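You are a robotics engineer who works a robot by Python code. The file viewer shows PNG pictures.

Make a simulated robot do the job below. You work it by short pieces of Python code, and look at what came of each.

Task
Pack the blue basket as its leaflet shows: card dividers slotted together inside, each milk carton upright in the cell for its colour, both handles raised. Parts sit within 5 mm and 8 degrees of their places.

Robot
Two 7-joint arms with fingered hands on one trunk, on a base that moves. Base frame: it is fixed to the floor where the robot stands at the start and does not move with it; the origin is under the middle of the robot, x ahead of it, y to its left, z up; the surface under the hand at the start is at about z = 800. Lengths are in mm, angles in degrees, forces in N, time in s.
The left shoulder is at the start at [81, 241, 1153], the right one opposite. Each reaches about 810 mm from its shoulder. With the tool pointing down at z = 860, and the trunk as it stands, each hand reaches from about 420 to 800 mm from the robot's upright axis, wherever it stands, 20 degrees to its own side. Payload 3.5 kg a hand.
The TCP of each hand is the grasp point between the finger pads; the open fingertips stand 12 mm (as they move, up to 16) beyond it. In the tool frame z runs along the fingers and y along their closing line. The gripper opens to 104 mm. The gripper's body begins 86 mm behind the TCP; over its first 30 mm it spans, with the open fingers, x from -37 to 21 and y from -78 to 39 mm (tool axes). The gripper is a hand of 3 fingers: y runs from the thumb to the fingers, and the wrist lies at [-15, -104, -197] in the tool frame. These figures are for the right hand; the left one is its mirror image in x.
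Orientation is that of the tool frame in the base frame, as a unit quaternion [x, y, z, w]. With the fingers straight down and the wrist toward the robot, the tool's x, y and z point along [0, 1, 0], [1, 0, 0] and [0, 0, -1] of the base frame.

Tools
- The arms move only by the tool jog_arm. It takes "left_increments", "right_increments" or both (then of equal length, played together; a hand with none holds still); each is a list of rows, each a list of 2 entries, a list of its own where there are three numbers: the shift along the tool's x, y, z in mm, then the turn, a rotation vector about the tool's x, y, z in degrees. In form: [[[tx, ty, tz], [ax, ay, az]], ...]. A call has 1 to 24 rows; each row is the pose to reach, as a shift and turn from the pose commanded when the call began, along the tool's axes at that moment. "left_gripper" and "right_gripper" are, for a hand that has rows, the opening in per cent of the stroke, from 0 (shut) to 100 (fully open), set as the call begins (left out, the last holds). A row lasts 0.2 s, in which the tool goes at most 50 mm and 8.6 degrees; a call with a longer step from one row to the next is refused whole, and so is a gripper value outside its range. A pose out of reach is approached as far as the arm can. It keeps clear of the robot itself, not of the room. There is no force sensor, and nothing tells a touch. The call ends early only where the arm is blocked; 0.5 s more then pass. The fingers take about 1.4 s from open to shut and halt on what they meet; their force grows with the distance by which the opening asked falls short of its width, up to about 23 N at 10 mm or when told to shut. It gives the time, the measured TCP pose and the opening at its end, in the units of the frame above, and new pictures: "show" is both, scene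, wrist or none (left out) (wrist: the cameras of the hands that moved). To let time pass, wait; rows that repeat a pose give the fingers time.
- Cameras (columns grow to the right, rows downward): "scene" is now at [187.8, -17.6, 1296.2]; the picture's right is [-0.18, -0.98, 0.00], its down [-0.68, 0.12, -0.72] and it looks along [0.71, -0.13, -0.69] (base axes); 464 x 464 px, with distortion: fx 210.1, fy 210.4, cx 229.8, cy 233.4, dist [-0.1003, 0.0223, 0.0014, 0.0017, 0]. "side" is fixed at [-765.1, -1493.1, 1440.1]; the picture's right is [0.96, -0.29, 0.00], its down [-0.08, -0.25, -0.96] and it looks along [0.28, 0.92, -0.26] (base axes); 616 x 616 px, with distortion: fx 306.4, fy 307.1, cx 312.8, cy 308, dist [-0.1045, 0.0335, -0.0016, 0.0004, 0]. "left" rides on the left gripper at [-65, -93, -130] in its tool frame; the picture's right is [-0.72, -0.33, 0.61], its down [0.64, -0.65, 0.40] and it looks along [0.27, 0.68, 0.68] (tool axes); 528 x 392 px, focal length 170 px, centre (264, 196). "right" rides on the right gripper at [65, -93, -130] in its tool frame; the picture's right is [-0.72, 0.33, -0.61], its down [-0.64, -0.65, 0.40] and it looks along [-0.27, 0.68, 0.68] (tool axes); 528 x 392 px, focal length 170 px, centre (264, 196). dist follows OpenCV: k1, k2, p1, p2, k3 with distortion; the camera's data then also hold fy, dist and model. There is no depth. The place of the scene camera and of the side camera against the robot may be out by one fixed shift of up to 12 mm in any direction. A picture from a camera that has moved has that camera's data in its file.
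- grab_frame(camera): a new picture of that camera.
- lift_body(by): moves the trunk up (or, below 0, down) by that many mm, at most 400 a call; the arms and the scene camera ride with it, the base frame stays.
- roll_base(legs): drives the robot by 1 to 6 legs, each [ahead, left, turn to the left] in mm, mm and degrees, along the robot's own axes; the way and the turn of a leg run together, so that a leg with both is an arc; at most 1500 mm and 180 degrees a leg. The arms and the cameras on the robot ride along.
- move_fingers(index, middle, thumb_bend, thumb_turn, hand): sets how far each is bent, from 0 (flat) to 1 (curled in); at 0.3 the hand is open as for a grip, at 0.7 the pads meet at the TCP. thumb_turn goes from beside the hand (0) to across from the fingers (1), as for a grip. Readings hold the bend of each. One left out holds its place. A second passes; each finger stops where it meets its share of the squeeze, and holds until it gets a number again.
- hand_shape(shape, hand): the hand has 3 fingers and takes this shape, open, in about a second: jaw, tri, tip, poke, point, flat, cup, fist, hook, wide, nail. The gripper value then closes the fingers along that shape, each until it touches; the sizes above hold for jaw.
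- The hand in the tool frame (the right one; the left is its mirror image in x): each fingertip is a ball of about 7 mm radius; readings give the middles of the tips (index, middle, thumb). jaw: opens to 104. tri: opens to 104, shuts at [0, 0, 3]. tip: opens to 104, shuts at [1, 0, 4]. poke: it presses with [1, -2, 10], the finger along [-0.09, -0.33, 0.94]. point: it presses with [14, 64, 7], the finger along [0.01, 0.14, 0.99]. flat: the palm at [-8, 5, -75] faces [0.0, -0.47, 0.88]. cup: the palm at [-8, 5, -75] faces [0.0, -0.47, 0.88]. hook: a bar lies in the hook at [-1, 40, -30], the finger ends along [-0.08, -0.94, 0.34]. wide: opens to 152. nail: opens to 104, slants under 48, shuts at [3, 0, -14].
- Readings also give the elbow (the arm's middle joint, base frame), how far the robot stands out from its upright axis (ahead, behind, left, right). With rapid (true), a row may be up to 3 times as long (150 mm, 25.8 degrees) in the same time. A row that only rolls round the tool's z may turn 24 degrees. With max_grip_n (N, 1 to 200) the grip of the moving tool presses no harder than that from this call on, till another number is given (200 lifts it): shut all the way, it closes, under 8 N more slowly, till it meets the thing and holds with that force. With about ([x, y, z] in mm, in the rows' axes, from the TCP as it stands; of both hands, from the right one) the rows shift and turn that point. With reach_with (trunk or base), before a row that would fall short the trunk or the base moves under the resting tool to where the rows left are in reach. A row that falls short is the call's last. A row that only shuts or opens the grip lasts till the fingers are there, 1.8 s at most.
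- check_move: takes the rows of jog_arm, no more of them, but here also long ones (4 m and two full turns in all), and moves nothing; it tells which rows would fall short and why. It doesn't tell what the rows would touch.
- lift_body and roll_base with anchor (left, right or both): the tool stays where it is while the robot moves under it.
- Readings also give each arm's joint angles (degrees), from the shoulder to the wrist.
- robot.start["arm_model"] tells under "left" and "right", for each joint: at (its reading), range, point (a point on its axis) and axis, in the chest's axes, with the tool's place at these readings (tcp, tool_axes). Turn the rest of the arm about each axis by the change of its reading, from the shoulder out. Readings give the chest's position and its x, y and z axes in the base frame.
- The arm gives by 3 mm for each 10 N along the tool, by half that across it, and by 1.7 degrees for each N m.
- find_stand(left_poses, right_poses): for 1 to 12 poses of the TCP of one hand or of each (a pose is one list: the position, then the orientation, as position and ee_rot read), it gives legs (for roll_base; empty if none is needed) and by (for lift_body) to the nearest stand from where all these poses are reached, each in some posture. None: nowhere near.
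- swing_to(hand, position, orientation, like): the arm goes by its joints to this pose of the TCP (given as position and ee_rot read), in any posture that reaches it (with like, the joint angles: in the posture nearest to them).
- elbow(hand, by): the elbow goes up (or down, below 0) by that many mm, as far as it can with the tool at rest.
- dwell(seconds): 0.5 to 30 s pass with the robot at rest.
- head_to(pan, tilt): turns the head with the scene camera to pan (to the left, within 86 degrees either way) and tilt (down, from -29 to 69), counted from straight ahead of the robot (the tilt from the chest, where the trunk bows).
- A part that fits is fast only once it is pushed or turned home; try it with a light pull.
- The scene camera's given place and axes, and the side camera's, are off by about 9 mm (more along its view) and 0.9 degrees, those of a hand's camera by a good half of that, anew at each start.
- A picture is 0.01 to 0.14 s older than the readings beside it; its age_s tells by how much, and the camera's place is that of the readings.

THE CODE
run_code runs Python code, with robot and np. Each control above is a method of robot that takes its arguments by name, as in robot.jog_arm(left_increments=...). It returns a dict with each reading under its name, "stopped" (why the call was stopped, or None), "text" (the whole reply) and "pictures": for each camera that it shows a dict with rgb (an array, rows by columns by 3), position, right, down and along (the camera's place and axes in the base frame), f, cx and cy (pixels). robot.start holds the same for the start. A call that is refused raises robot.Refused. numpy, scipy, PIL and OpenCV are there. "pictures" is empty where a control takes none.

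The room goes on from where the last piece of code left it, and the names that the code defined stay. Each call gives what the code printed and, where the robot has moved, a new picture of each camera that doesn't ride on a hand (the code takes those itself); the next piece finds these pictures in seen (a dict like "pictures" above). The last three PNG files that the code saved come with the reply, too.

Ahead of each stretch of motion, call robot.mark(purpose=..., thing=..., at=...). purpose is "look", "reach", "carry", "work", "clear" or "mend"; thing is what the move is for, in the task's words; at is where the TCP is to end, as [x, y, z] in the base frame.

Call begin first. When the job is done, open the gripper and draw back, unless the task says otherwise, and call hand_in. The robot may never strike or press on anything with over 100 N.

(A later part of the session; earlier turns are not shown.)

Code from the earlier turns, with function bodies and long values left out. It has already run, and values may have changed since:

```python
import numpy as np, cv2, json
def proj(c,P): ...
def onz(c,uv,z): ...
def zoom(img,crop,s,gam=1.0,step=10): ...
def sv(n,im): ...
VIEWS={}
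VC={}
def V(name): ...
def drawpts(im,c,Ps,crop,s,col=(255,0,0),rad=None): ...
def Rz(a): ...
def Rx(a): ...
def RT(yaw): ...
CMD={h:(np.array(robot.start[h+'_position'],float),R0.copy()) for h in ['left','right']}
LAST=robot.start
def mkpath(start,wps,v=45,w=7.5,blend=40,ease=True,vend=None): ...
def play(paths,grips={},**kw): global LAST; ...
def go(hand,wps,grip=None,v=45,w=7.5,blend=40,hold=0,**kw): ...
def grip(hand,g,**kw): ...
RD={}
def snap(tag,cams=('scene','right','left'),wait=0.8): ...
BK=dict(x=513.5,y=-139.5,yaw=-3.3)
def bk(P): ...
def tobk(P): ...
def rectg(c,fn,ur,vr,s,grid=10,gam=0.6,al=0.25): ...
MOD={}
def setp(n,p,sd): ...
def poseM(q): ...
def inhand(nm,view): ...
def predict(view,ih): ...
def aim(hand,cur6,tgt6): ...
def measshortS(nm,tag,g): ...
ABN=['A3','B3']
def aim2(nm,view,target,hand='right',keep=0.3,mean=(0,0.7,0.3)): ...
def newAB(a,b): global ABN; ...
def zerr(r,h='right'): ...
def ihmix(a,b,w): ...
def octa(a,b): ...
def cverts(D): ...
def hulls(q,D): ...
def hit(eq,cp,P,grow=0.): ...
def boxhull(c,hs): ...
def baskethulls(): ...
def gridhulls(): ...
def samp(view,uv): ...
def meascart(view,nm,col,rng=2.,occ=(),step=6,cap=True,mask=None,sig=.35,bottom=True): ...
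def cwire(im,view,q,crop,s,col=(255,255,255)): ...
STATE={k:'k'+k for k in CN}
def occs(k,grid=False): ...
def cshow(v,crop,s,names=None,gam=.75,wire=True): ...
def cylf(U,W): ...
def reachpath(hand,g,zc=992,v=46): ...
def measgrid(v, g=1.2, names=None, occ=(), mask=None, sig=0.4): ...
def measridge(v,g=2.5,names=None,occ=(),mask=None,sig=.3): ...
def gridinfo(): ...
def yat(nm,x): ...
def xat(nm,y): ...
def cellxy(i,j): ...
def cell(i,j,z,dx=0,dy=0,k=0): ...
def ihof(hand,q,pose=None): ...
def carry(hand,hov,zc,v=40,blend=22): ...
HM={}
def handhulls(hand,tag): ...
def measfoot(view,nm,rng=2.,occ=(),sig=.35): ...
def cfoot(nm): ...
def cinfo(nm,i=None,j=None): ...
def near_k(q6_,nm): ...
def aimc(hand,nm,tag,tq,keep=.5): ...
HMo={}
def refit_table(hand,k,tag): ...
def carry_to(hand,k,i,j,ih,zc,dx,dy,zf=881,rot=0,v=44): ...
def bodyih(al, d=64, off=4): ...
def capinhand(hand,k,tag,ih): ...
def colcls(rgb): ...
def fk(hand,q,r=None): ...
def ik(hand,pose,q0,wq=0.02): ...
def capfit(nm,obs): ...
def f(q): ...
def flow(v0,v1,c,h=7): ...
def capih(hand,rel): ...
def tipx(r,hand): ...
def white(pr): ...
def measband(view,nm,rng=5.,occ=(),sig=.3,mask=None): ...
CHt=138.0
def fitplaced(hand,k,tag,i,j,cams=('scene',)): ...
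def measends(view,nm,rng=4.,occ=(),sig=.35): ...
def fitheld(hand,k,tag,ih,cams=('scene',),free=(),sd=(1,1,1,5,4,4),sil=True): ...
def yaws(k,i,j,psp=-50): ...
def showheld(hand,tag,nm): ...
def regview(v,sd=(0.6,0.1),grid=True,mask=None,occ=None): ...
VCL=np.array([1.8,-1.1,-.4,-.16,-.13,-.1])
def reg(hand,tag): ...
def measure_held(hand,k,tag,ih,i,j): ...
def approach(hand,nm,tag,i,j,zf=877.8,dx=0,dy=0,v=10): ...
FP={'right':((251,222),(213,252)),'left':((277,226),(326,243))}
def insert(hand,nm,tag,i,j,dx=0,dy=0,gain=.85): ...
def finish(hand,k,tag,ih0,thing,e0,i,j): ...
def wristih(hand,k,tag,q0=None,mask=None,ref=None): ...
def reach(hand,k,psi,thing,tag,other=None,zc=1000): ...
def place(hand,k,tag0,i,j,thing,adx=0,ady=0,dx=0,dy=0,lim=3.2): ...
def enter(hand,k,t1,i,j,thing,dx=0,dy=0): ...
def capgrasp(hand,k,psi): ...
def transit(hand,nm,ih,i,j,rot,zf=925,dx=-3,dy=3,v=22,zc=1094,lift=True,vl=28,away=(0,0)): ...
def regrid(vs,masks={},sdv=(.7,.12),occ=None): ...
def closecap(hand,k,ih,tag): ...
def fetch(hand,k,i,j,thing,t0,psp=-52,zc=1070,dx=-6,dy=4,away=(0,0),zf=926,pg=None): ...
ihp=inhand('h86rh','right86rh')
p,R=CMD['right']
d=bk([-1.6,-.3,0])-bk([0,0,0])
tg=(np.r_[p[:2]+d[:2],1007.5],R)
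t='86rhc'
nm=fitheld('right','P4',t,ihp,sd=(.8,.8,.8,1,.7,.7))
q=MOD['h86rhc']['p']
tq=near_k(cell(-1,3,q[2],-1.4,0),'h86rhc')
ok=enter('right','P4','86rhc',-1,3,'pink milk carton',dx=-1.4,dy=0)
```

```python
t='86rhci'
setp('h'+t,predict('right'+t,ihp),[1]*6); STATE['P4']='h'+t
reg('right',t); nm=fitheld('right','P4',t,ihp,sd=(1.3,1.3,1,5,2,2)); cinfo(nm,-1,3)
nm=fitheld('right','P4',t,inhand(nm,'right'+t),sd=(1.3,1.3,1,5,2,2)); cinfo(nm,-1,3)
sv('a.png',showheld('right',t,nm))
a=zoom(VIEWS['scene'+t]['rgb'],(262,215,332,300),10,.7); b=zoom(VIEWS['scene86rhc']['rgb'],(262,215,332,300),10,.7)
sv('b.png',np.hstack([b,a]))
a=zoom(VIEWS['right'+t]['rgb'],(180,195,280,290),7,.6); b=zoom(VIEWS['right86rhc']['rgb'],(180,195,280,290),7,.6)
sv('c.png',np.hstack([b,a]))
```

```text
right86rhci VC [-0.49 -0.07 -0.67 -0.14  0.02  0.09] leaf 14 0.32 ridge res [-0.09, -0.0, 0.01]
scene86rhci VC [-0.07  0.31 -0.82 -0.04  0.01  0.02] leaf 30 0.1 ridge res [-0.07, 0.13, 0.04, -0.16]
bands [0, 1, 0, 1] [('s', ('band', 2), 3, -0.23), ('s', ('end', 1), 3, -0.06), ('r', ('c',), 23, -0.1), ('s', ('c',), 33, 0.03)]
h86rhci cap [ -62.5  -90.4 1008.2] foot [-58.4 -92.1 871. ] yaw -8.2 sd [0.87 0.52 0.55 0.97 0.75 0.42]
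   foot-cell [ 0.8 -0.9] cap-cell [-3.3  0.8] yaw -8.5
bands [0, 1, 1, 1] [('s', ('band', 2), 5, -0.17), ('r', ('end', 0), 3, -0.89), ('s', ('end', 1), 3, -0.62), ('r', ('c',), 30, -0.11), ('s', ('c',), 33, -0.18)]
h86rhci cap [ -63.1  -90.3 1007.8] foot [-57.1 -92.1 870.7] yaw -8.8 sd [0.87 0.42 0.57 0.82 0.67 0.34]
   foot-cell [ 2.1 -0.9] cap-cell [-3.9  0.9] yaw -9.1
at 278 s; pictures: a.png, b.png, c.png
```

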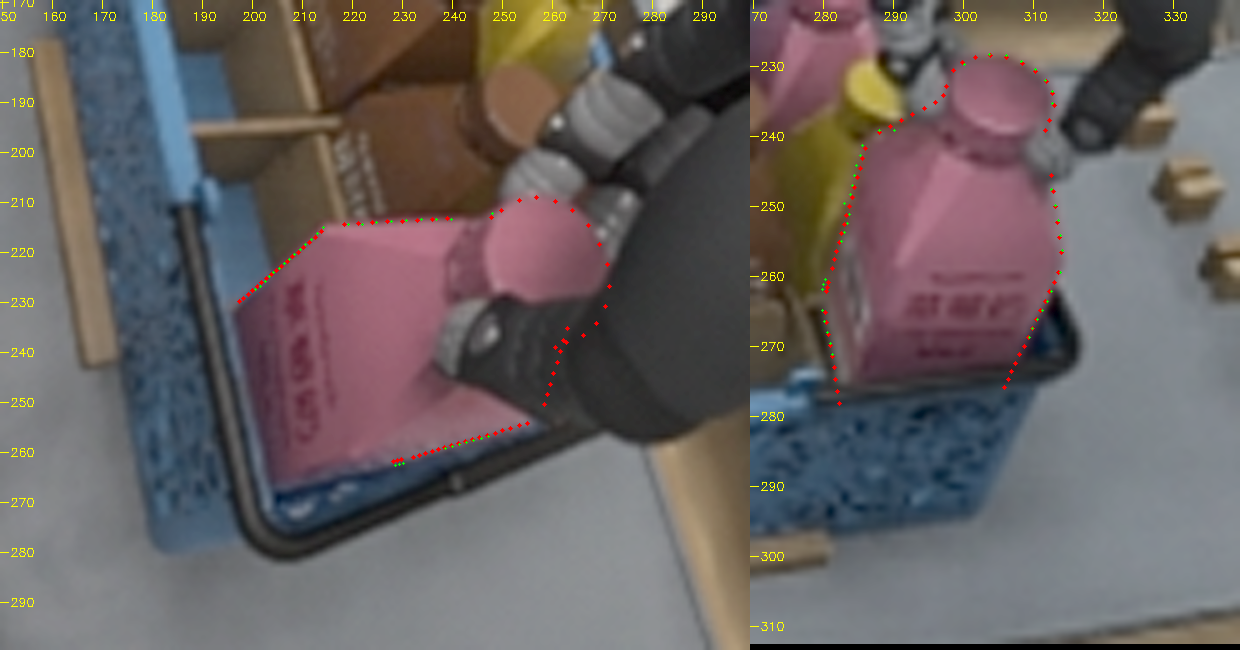

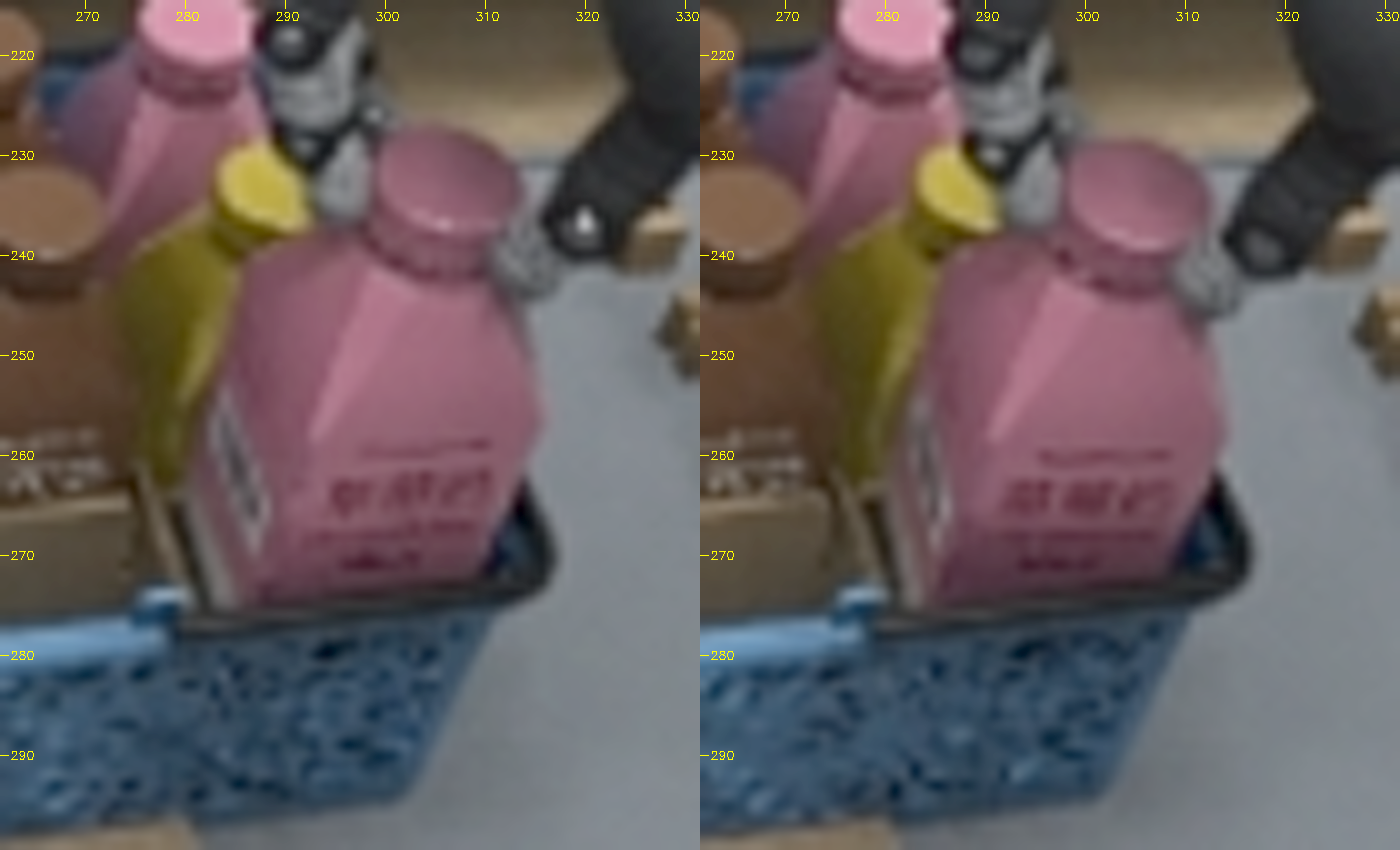

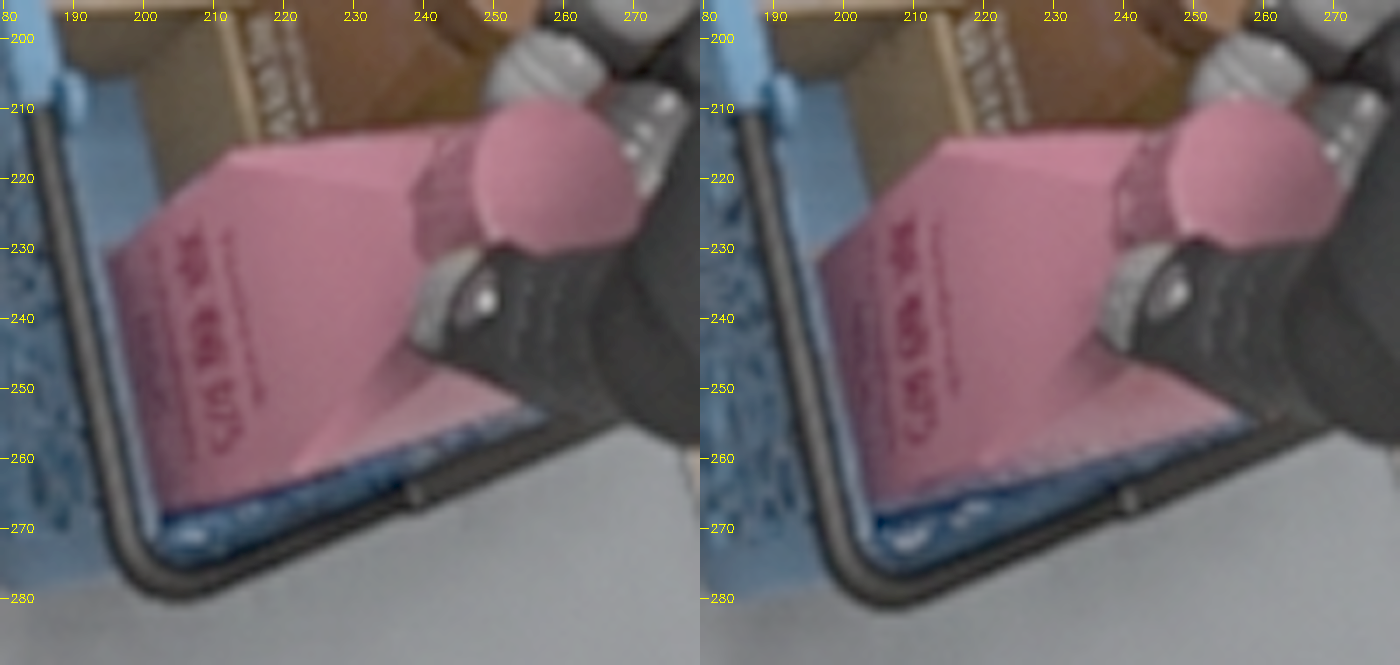

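```python
print(inhand('h86rhci','right86rhci'), ihp)
def ovl(v,crop,s,gam=.6):
    c=V(v); im=zoom(c['rgb'],crop,s,gam)
    for nm_,L in ((ABN[1],115),('X2',85)):
        p_,R_=poseM(MOD[nm_]['p']); drawpts(im,c,[p_+t_*R_[:,1] for t_ in np.arange(-L,L+1,8)],crop,s)
    drawpts(im,c,[bk([-87.75,y_,909.5]) for y_ in np.arange(-122,0,8)],crop,s,(0,255,0))
    drawpts(im,c,[bk([x_,-122,909.5]) for x_ in np.arange(-87.75,0,8)],crop,s,(0,255,0))
    return im
regview('scene86',occ=occs(None)); regview('right86r',sd=(.7,.12),mask=HMo['right'])
sv('a.png',ovl('scene86',(252,245,322,285),16)); sv('b.png',ovl('right86r',(215,130,285,200),12)); sv('c.png',ovl('right86rh',(160,165,240,290),7))
```

```text
(array([-0.57712046,  0.83132918, -4.58972095]), array([[-0.77215207,  0.63415433,  0.04036675],
       [ 0.63376711,  0.77316996, -0.02339784],
       [-0.04604821,  0.00751643, -0.99891094]])) (array([-0.46365061,  1.16104203, -6.17507016]), array([[-0.6662674 ,  0.7456846 , -0.00649921],
       [ 0.74570794,  0.66626949, -0.00215259],
       [ 0.00272507, -0.00628071, -0.99997656]]))
scene86 VC [-0.18 -0.13  0.14  0.01  0.    0.03] leaf 32 0.07 ridge res [0.04, 0.13, 0.02, -0.08]
right86r VC [-0.21 -0.55 -0.12 -0.05  0.06 -0.05] leaf 16 0.17 ridge res [-0.04, 0.07, -0.05]
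at 278 s; pictures: a.png, b.png, c.png
```

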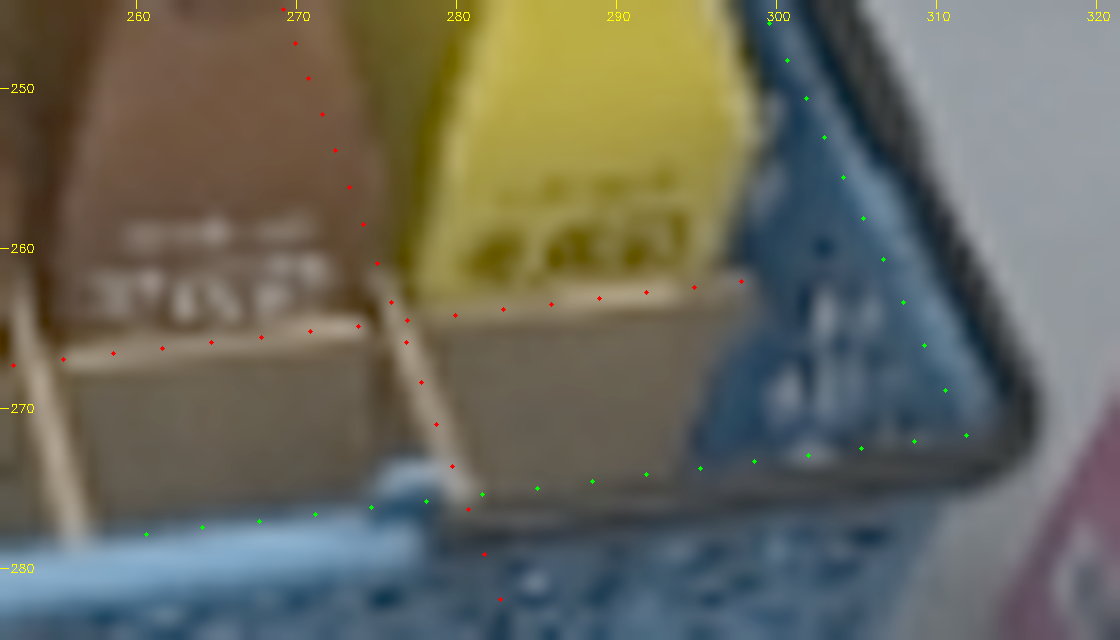

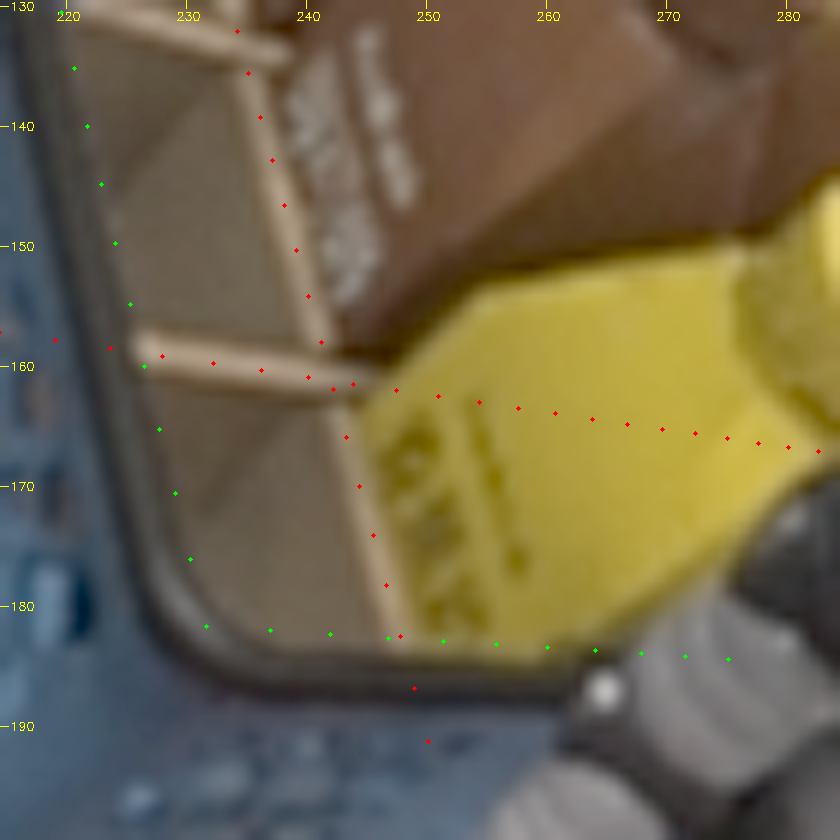

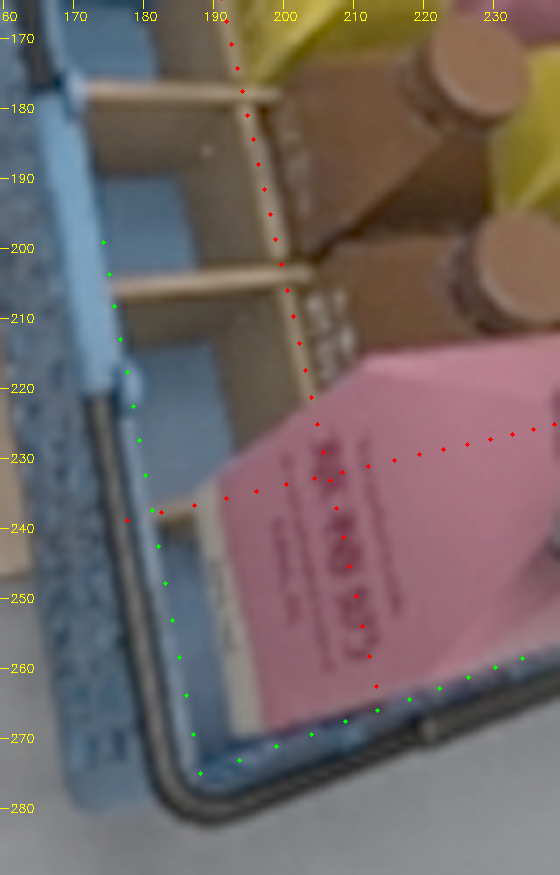

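```python
p,R=CMD['right']; print(p)
tg=(np.r_[p[:2]+[.3,-.2],1010.],Rz(4.5)@R)
robot.mark(purpose='mend',thing='pink milk carton',at=tg[0].round().tolist())
r=go('right',[(np.r_[p[:2],1005.],R),tg],v=6,w=2.5,blend=2)
t='86rhd'; snap(t,cams=('scene','right'),wait=.6)
print([flow('right86rh','right'+t,c_) for c_ in FP['right']], tipx(r,'right'))
setp('h'+t,predict('right'+t,ihp),[1]*6); STATE['P4']='h'+t
reg('right',t); nm=fitheld('right','P4',t,ihp,sd=(1.2,1.2,1,6,2,2)); cinfo(nm,-1,3)
nm=fitheld('right','P4',t,inhand(nm,'right'+t),sd=(1.2,1.2,1,5,2,2)); cinfo(nm,-1,3); print(inhand(nm,'right'+t)[0])
sv('a.png',showheld('right',t,nm))
```

```text
[ 443.24170304 -223.1943338   996.6528249 ]
right pos [ 442.8 -223.  1010.5] err [-0.7  0.4  0.5] [ 0.23  0.04 -0.02] yaw 43.33 gap 21.2 tips [[6.8, 17.7, 3.9], [-9.7, 18.9, 2.7], [-1.3, -17.9, 2.2]] 
   q [88.1, 70.3, -64.6, 127.4, 87.1, -68.0, 14.3] elbow [208.0, -517.4, 1139.6]
t 278.9 stopped None chest [62.5, 0.4, 1154.7] base [3.6, -0.2, -0.0]
[array([0.82, 0.72, 0.99]), array([1.14, 1.39, 0.94])] (array([-2.7,  1.1]), np.float64(19.1))
right86rhd VC [-0.6  -0.18 -0.19 -0.09 -0.03  0.08] leaf 14 0.24 ridge res [-0.05, -0.0, 0.01]
scene86rhd VC [-0.11 -0.12  0.08  0.    0.    0.02] leaf 29 0.06 ridge res [0.03, 0.12, 0.04, -0.12]
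bands [0, 1, 0, 1] [('s', ('band', 2), 5, 0.01), ('s', ('end', 1), 3, -0.26), ('r', ('c',), 25, 0.04), ('s', ('c',), 37, -0.04)]
h86rhd cap [ -58.9  -90.8 1016.1] foot [-58.1 -91.1 878.8] yaw 4.8 sd [0.76 0.45 0.53 0.89 0.61 0.32]
   foot-cell [1.  0.1] cap-cell [0.2 0.4] yaw 4.5
bands [0, 1, 0, 1] [('s', ('band', 2), 5, 0.03), ('s', ('end', 1), 3, -0.31), ('r', ('c',), 33, -0.07), ('s', ('c',), 37, -0.05)]
h86rhd cap [ -58.8  -90.9 1016. ] foot [-58.4 -91.2 878.7] yaw 5.1 sd [0.77 0.46 0.54 0.8  0.62 0.32]
   foot-cell [0.8 0. ] cap-cell [0.4 0.3] yaw 4.8
[-1.47084482  1.1597216  -5.65012099]
at 279 s; pictures: scene, side, a.png
```

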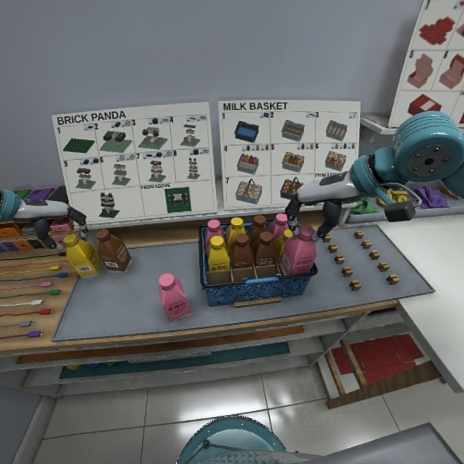

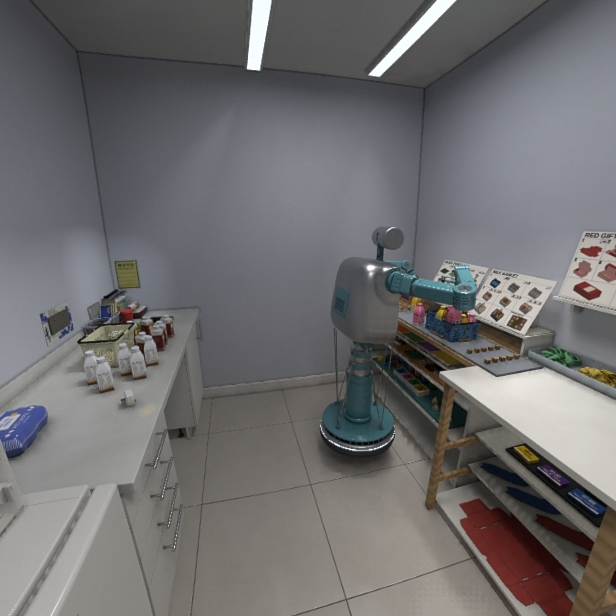

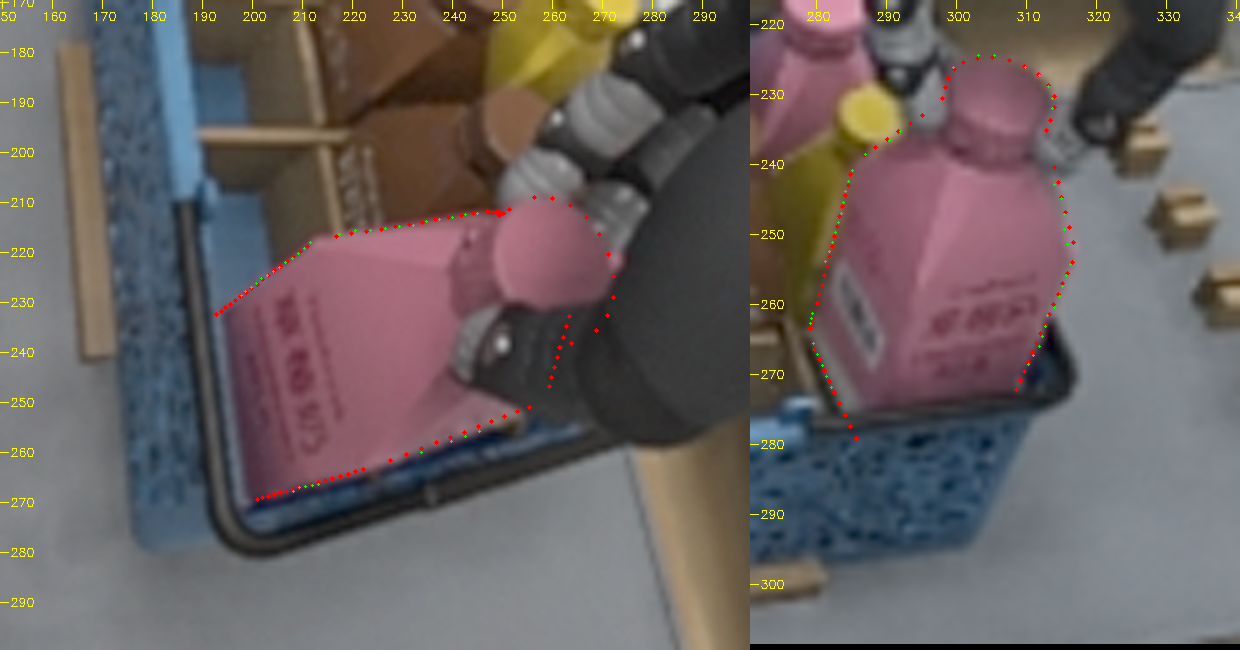

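```python
def nearentry(hand,k,tag,i,j,q,dxc=-1.0,dxf=-2.8,dy=0,zend=867.5):
    e0=zerr(RD[tag],hand); nm='h'+tag
    tq=near_k(cell(i,j,q[2],dxc,dy),nm); p_,R_=poseM(tq)
    ax=Rz(BK['yaw'])@np.array([0,1.,0]); from scipy.spatial.transform import Rotation as Ro
    R_=Ro.from_rotvec(ax*(dxc-dxf)/CHt).as_matrix()@R_
    p0,R0_=poseM(q); D=R_@R0_.T; p1=p_+D@(CMD[hand][0]-p0); R1=D@CMD[hand][1]
    zf=(p0-R0_[:,2]*CHt)[2]
    a=(p1-[0,0,max(zf-877,.5)],R1); b=(p1-[0,0,zf-zend],R1)
    print('shift',(p1-CMD[hand][0]).round(1),'foot tgt',tobk(p_-R_[:,2]*CHt).round(1))
    r=play({hand:mkpath(CMD[hand],[a],v=3,w=1.8,ease=False)+mkpath(a,[b],v=3.3,ease=False)})
    snap(tag+'i',cams=('scene',hand),wait=.5)
    e=zerr(r,hand); fl=[flow(hand+tag,hand+tag+'i',c_) for c_ in FP[hand]]
    print('zerr',round(e0,1),'->',round(e,1),'flow',fl); return e
qf=predict('right86rhd',ihp); print(qf,MOD['h86rhd']['p'],tobk(qf[:3]),tobk(qf[:3]-poseM(qf)[1][:,2]*CHt))
q=(qf+MOD['h86rhd']['p'])/2
robot.mark(purpose='carry',thing='pink milk carton',at=np.r_[cell(-1,3,0)[:2],944].round().tolist())
e=nearentry('right','P4','86rhd',-1,3,q,dxc=-1.2,dxf=-3.2,dy=0)
t='86rhdi'
setp('h'+t,predict('right'+t,ihp),[1]*6); STATE['P4']='h'+t
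reg('right',t); nm=fitheld('right','P4',t,ihp,sd=(1.2,1.2,1,5,2,2)); cinfo(nm,-1,3)
sv('a.png',showheld('right',t,nm))
```

```text
[ 445.70339477 -222.7312471  1016.53133931    1.44953842    0.40254306    0.43187312] [ 446.38999434 -223.46541066 1016.0025686     1.79742552   -0.14938148   -0.11224309] [ -59.5031214   -90.25089825 1016.53133931] [-60.5557632  -89.29493174 878.53866533]
shift [-1.4 -0.3  0. ] foot tgt [-62.4 -91.2 878.3]
right pos [ 442.2 -223.6  998.1] err [ 0.   0.1 -1.2] [ 0.03 -0.28  0.22] yaw 38.92 gap 20.2 tips [[6.8, 17.7, 3.9], [-11.3, 18.8, 4.0], [-0.1, -17.7, 2.9]] 
   q [86.9, 70.5, -65.4, 129.2, 82.7, -68.0, 20.4] elbow [202.8, -516.3, 1138.1]
t 280.4 stopped None chest [62.6, 0.4, 1154.7] base [3.6, -0.2, -0.0]
zerr 0.5 -> -1.2 flow [array([-0.09, -0.22,  0.98]), array([-0.33, -0.31,  0.95])]
right86rhdi VC [ 0.31  0.05  0.45 -0.06  0.1   0.05] leaf 12 0.17 ridge res [-0.02, 0.01, -0.03]
scene86rhdi VC [-0.11 -0.16  0.14  0.    0.    0.01] leaf 30 0.07 ridge res [0.04, 0.12, 0.05, -0.16]
bands [0, 0, 0, 1] [('s', ('end', 1), 3, -0.18), ('r', ('c',), 31, -0.06), ('s', ('c',), 37, -0.0)]
h86rhdi cap [ -60.3  -91.8 1004.4] foot [-62.1 -93.  867.1] yaw 0.2 sd [0.84 0.56 0.62 0.81 0.81 0.51]
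   foot-cell [-2.9 -1.8] cap-cell [-1.1 -0.6] yaw -0.1
at 280 s; pictures: scene, side, a.png
```

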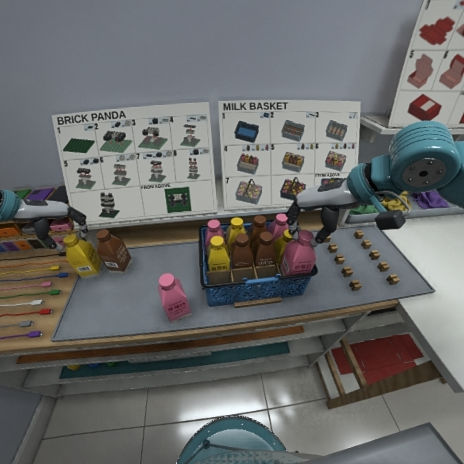

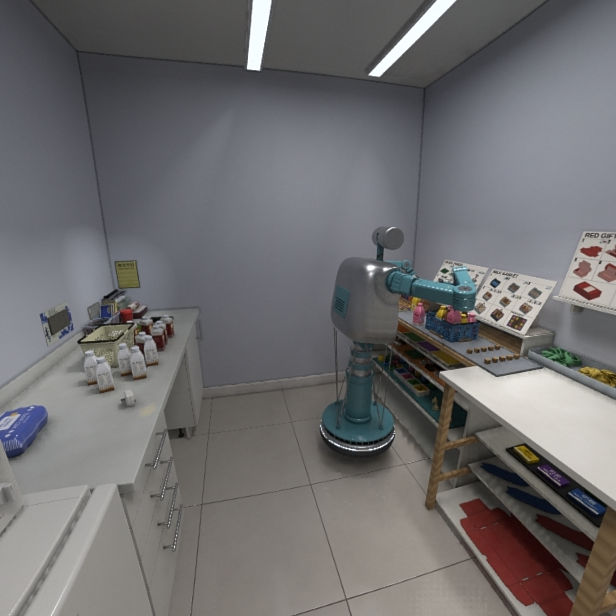

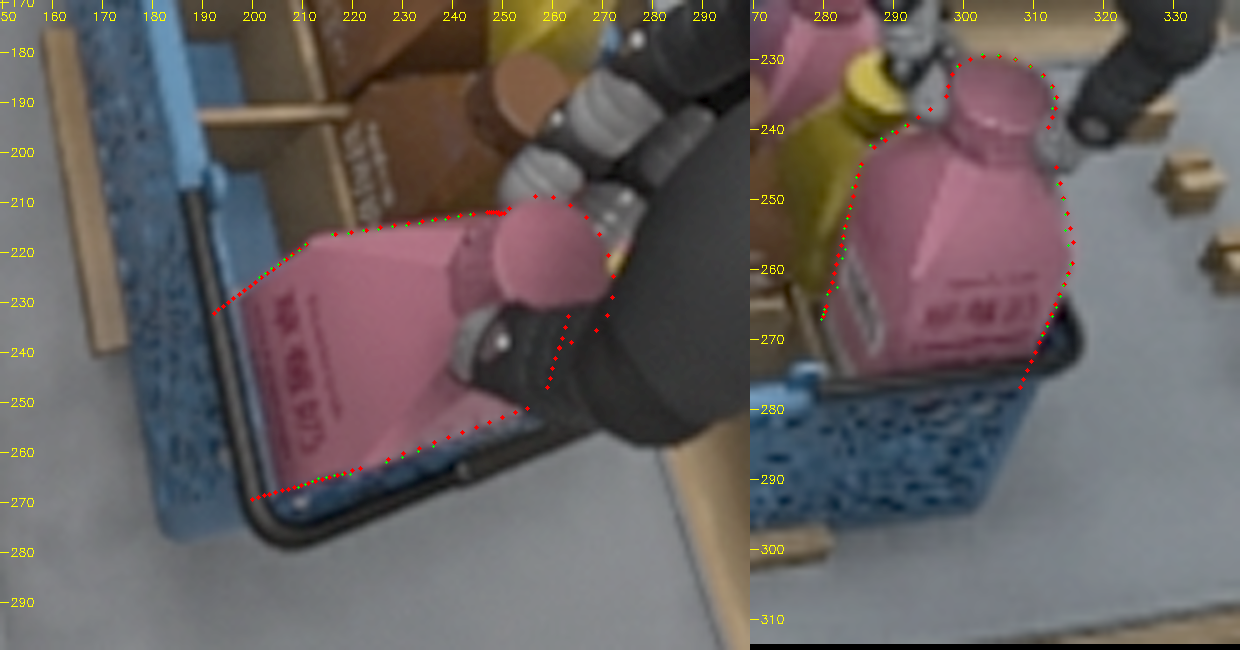

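```python
def nearfinish(hand,k,tag,i,j,thing,e0,dx=-.8,dy=0,gain=.8):
    nm='h'+tag; q=MOD[nm]['p']; tq=near_k(cell(i,j,q[2],dx,dy),nm); tq=q+(tq-q)*gain
    p1,R1=aim(hand,q,tq); ih0=inhand(nm,hand+tag); zt=951.0+np.clip(ih0[0][2],-8,-5.5)-.5*min(e0,0)
    r=go(hand,[(np.r_[p1[:2],p1[2]-22],R1),(np.r_[p1[:2],zt],R1)],v=12,blend=6); e=zerr(r,hand); t=tag+'f'
    cr=(220,160,400,320) if hand=='left' else (130,160,310,320)
    if e>3.2: print('NOT RELEASED',e); snap(t,cams=('scene',hand),wait=.5); return False
    robot.mark(purpose='clear',thing=thing,at=np.r_[p1[:2],zt+50].round().tolist())
    grip(hand,42); snap(t,cams=('scene',hand),wait=.5)
    if hand=='left': VC[hand+t]=VCL.copy()
    fitplaced(hand,k,t,i,j); sv('b.png',cshow(hand+t,cr,5,['f'+k])); return True
print(inhand('h86rhdi','right86rhdi')[0])
ok=nearfinish('right','P4','86rhdi',-1,3,'pink milk carton',-1.2,dx=-.9,dy=1.0)
```

```text
[-1.32939253  1.16663086 -5.87502965]
right pos [ 442.3 -222.6  944.6] err [-0.2 -0.2 -1.1] [-0.06  0.1   0.29] yaw 39.07 gap 20.1 tips [[6.8, 17.7, 3.9], [-11.3, 18.8, 4.0], [0.5, -19.2, 3.0]] 
   q [80.8, 71.9, -70.9, 130.4, 73.7, -59.7, 21.5] elbow [197.2, -516.7, 1122.9]
t 282.1 stopped None chest [62.4, 0.7, 1157.0] base [3.6, -0.2, -0.0]
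right pos [ 439.8 -221.4  946.4] err [-2.7  1.   0.7] [-0.06  0.1   0.29] yaw 39.07 gap 42.3 tips [[5.8, 28.8, 4.1], [-11.2, 29.3, 3.3], [-0.2, -30.5, 3.7]] 
   q [80.8, 71.8, -70.9, 130.4, 73.8, -59.7, 21.5] elbow [197.2, -516.7, 1122.9]
t 283.5 stopped None chest [62.2, 0.8, 1157.0] base [3.6, -0.2, -0.0]
fP4 cap [-62.5 -89.8 951.5] foot [-62.6 -89.9 814.2] yaw -1.2 sd [0.31 0.16 0.24 0.73 0.19 0.16]
   foot-cell [-3.4  1.3] cap-cell [-3.4  1.4] yaw -1.5
at 284 s; pictures: scene, side, b.png
```

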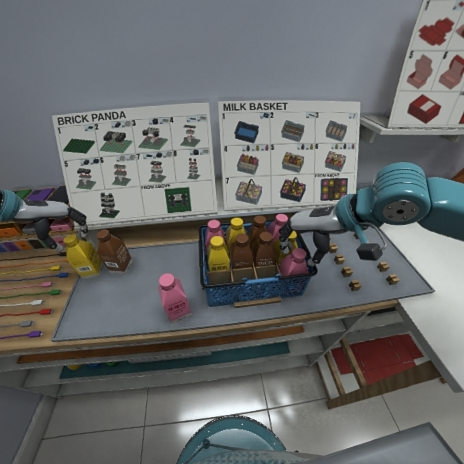

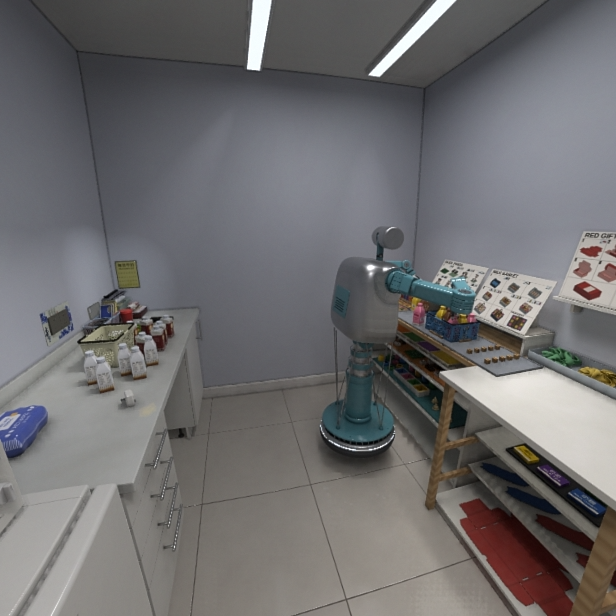

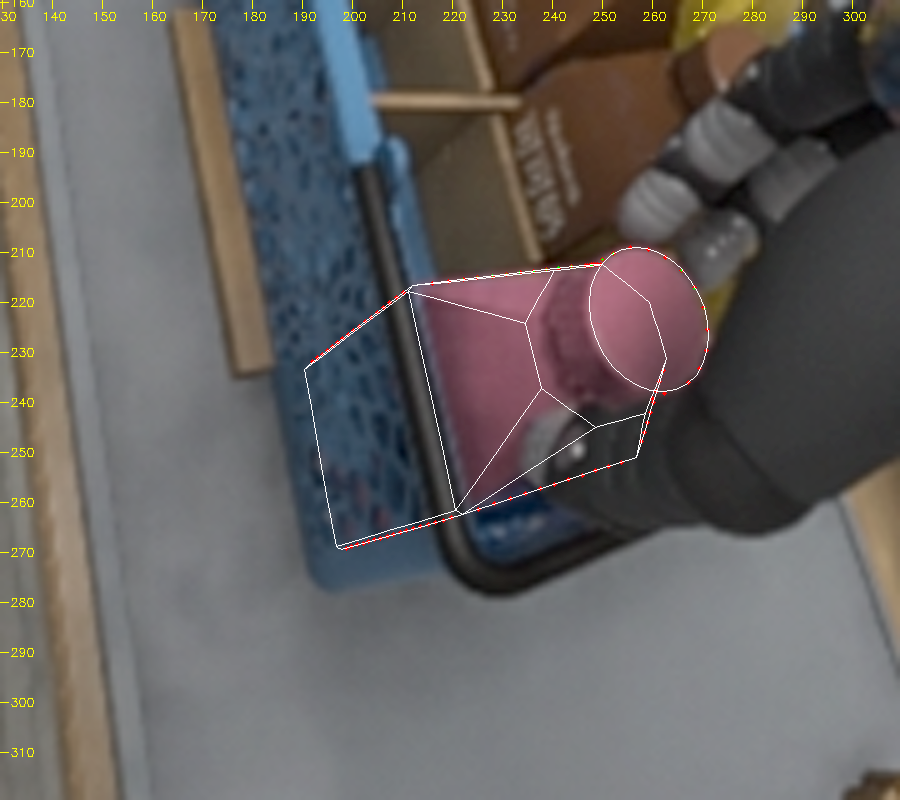

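```python
print([k for k in VIEWS][-60:])
# leaflet plane
n_=np.array([-0.865,0.05,0.5]); n_/=np.linalg.norm(n_); o_=np.array([745.5,-126,1064.7])
ex=np.cross([0,0,1.],n_); ex/=np.linalg.norm(ex); ey=np.cross(n_,ex); print(ex,ey)
def onleaf(c,uv):
    P0=onz(c,uv,900.); cp=np.array(c['position']); d=P0-cp; t=((o_-cp)@n_)/(d@n_); return cp+d*t
c=V('scene86')
for uv in [(220,102),(360,102),(358,205),(222,208),(293,190),(334,190),(249,190)]:
    P=onleaf(c,np.array(uv,float)); print(uv,P.round(0),((P-o_)@ex).round(0),((P-o_)@ey).round(0))
```

```text
['scene79b', 'right79b', 'scene79bi', 'right79bi', 'scene79bf', 'right79bf', 'left80', 'left81', 'left82', 'scene83', 'left83', 'scene83b', 'left83b', 'scene83bi', 'left83bi', 'scene83bf', 'left83bf', 'scene84', 'left84', 'left84g', 'scene84h', 'left84h', 'scene84hb', 'left84hb', 'scene84hbi', 'left84hbi', 'scene84hbf', 'left84hbf', 'scene85', 'left85', 'left85g', 'scene85h', 'left85h', 'scene85hb', 'left85hb', 'scene85hbi', 'left85hbi', 'scene85hbf', 'left85hbf', 'scene86', 'left86', 'scene86r', 'right86r', 'right86rg', 'scene86rh', 'right86rh', 'scene86rhb', 'right86rhb', 'scene86rhbi', 'right86rhbi', 'scene86rhc', 'right86rhc', 'scene86rhci', 'right86rhci', 'scene86rhd', 'right86rhd', 'scene86rhdi', 'right86rhdi', 'scene86rhdif', 'right86rhdif']
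[-0.05770714 -0.99833355  0.        ] [ 0.49898593 -0.02884312  0.86612997]
(220, 102) [ 811. -110. 1176.] -20.0 128.0
(360, 102) [ 786. -527. 1175.] 398.0 127.0
(358, 205) [ 630. -527.  906.] 407.0 -184.0
(222, 208) [667. -86. 925.] -35.0 -161.0
(293, 190) [ 673. -304.  958.] 182.0 -123.0
(334, 190) [ 662. -440.  951.] 318.0 -131.0
(249, 190) [ 685. -170.  965.] 47.0 -115.0
at 284 s; pictures: none, as the robot has not moved
```

```python
def leafP(U,Vv): return o_+np.asarray(U)[...,None]*ex+np.asarray(Vv)[...,None]*ey
def best(u,v,n=8):
    out=[]
    for k in VIEWS:
        try: c=V(k)
        except Exception: continue
        P=leafP(np.array([u,u+10,u,u-50,u+50]),np.array([v,v,v+10,v-45,v+45])); 
        if ((P-np.array(c['position']))@np.array(c['along'])).min()<50: continue
        uv=proj(c,P); H,W=c['rgb'].shape[:2]
        if uv[:,0].min()<2 or uv[:,0].max()>W-2 or uv[:,1].min()<2 or uv[:,1].max()>H-2: continue
        hand=VIEWS[k]['cam']
        if hand in HM and HMo[hand][uv[:,1].astype(int),uv[:,0].astype(int)].any(): continue
        a=uv[1]-uv[0]; b=uv[2]-uv[0]; s=np.linalg.svd(np.array([a,b]))[1]/10
        out.append((round(s[1],2),round(s[0],2),k))
    return sorted(out)[::-1][:n]
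ims=[]
for u,v in ((47,-115),(182,-120),(318,-125)):
    b=best(u,v,4); print(b)
    ims.append(np.hstack([rectg(V(k),leafP,(u-65,u+65),(v+50,v-50),3.2,grid=0,gam=.8) for _,_,k in b]))
sv('a.png',np.vstack(ims))
```

```text
[(np.float64(0.93), np.float64(1.16), 'right46'), (np.float64(0.82), np.float64(1.03), 'right63'), (np.float64(0.74), np.float64(1.0), 'right62'), (np.float64(0.72), np.float64(1.04), 'right4')]
[(np.float64(0.91), np.float64(1.16), 'right1'), (np.float64(0.68), np.float64(0.85), 'right14'), (np.float64(0.63), np.float64(0.73), 'right4'), (np.float64(0.63), np.float64(0.7), 'right62')]
[(np.float64(1.0), np.float64(1.2), 'right37'), (np.float64(0.86), np.float64(1.08), 'right2'), (np.float64(0.85), np.float64(1.07), 'right3'), (np.float64(0.75), np.float64(0.97), 'right51')]
at 284 s; pictures: a.png
```

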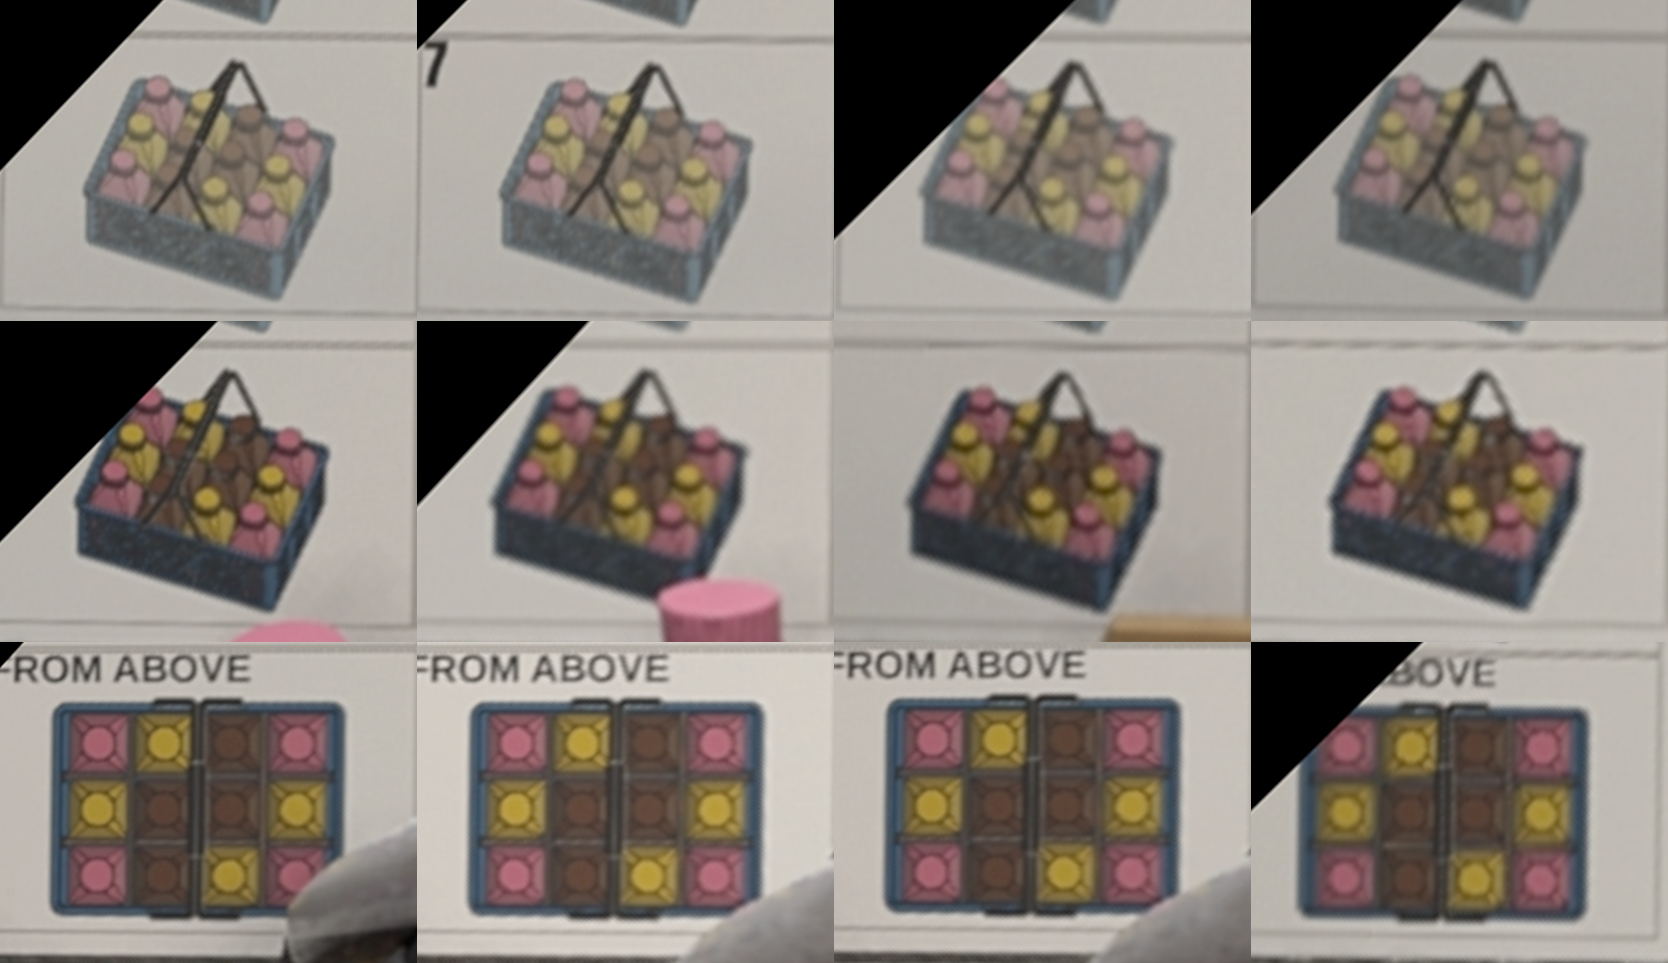

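```python
RB=Rz(BK['yaw'])
def hR(hand,psi,th):
    s=1 if hand=='right' else -1
    return RB@Rx(s*th)@RT(s*psi)
def hbar(hand,phi,x=0,Rr=93.,hy=36.8):
    s=-1 if hand=='right' else 1; a=np.radians(phi)
    return np.array([x,s*(hy+Rr*np.cos(a))-1.2,914+Rr*np.sin(a)])
for hand in ('right','left'):
  for psi,th0,th1 in ((90,50,50),(90,45,10),(70,45,45),(70,45,10),(55,45,45),(55,45,10),(45,40,10)):
    q=np.array(LAST[hand+'_joint angles'],float); out=[]
    for phi in (0,40,80,110):
        th=th0+(th1-th0)*phi/110; R=hR(hand,psi,th); p=bk(hbar(hand,phi,-15))
        q,e=ik(hand,(p,R),q); out.append((q.round().astype(int).tolist(),round(e,1),fk(hand,q)[2].round().astype(int).tolist()))
    print(hand,psi,th0,th1); print('   ',out[0],out[-1])
c=V('right86rh')
def bP(z): return lambda U,Vv: np.stack([U,Vv,np.full_like(U,z)],-1)@RB.T+bk([0,0,0])
print(bk([0,0,0]),bk([10,0,900]))
a=rectg(V('right86rh'),bP(911.),(-110,50),(-100,-150),6); b=rectg(V('left85h'),bP(911.),(-110,50),(150,100),6); d=rectg(V('left85hbf'),bP(911.),(-110,50),(150,100),6); e=rectg(V('right86rhdi'),bP(911.),(-110,50),(-100,-150),6)
sv('a.png',np.vstack([a,e,b,d]))
```

```text
right 90 50 50
    ([39, 44, -16, 68, 133, -91, -88], np.float64(0.0), [214, -443, 971]) ([44, 40, -21, 92, 127, -71, -67], np.float64(0.0), [237, -425, 970])
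right 90 45 10
    ([40, 47, -19, 71, 132, -88, -86], np.float64(0.0), [212, -453, 982]) ([69, 41, -39, 98, 100, -84, -38], np.float64(0.0), [299, -422, 1048])
right 70 45 45
    ([29, 49, -12, 83, 129, -74, -67], np.float64(0.0), [175, -464, 972]) ([40, 46, -22, 103, 117, -56, -42], np.float64(0.0), [214, -450, 980])
right 70 45 10
    ([29, 49, -12, 83, 129, -74, -67], np.float64(0.0), [175, -464, 972]) ([64, 43, -36, 108, 88, -78, -15], np.float64(0.0), [283, -435, 1038])
right 55 45 45
    ([22, 51, -7, 91, 124, -64, -51], np.float64(0.0), [149, -471, 970]) ([37, 49, -21, 111, 106, -48, -20], np.float64(0.0), [198, -461, 983])
right 55 45 10
    ([22, 51, -7, 91, 124, -64, -51], np.float64(0.0), [149, -471, 970]) ([62, 44, -35, 115, 77, -78, 4], np.float64(0.0), [276, -437, 1031])
right 45 40 10
    ([20, 61, -13, 99, 122, -50, -38], np.float64(0.0), [138, -499, 1007]) ([64, 46, -39, 119, 72, -77, 18], np.float64(0.0), [274, -445, 1042])
left 90 50 50
    ([55, 27, -52, 77, 134, -57, -85], np.float64(0.0), [292, 357, 969]) ([67, 15, -60, 81, 126, -42, -68], np.float64(0.0), [341, 293, 1005])
left 90 45 10
    ([58, 28, -56, 80, 131, -55, -81], np.float64(0.0), [300, 364, 982]) ([95, 6, -78, 74, 105, -58, -31], np.float64(0.0), [384, 247, 1135])
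left 70 45 45
    ([56, 34, -59, 91, 125, -37, -58], np.float64(0.0), [283, 390, 983]) ([77, 22, -75, 92, 111, -22, -28], np.float64(0.0), [352, 327, 1046])
left 70 45 10
    ([56, 34, -59, 91, 125, -37, -58], np.float64(0.0), [283, 390, 983]) ([97, 10, -81, 86, 88, -51, 3], np.float64(0.0), [384, 265, 1142])
left 55 45 45
    ([61, 39, -68, 99, 117, -22, -34], np.float64(0.0), [283, 411, 1003]) ([76, 23, -75, 99, 71, -21, 23], np.float64(0.0), [349, 332, 1042])
left 55 45 10
    ([61, 39, -68, 99, 117, -22, -34], np.float64(0.0), [283, 411, 1003]) ([94, 10, -78, 91, 71, -57, 27], np.float64(0.0), [383, 264, 1130])
left 45 40 10
    ([66, 41, -74, 105, 80, -21, 12], np.float64(0.0), [291, 418, 1023]) ([94, 9, -78, 94, 63, -62, 42], np.float64(0.0), [383, 259, 1127])
[ 510.33319387 -136.07771192    0.        ] [ 520.31641124 -136.65682411  900.        ]
at 284 s; pictures: a.png
```

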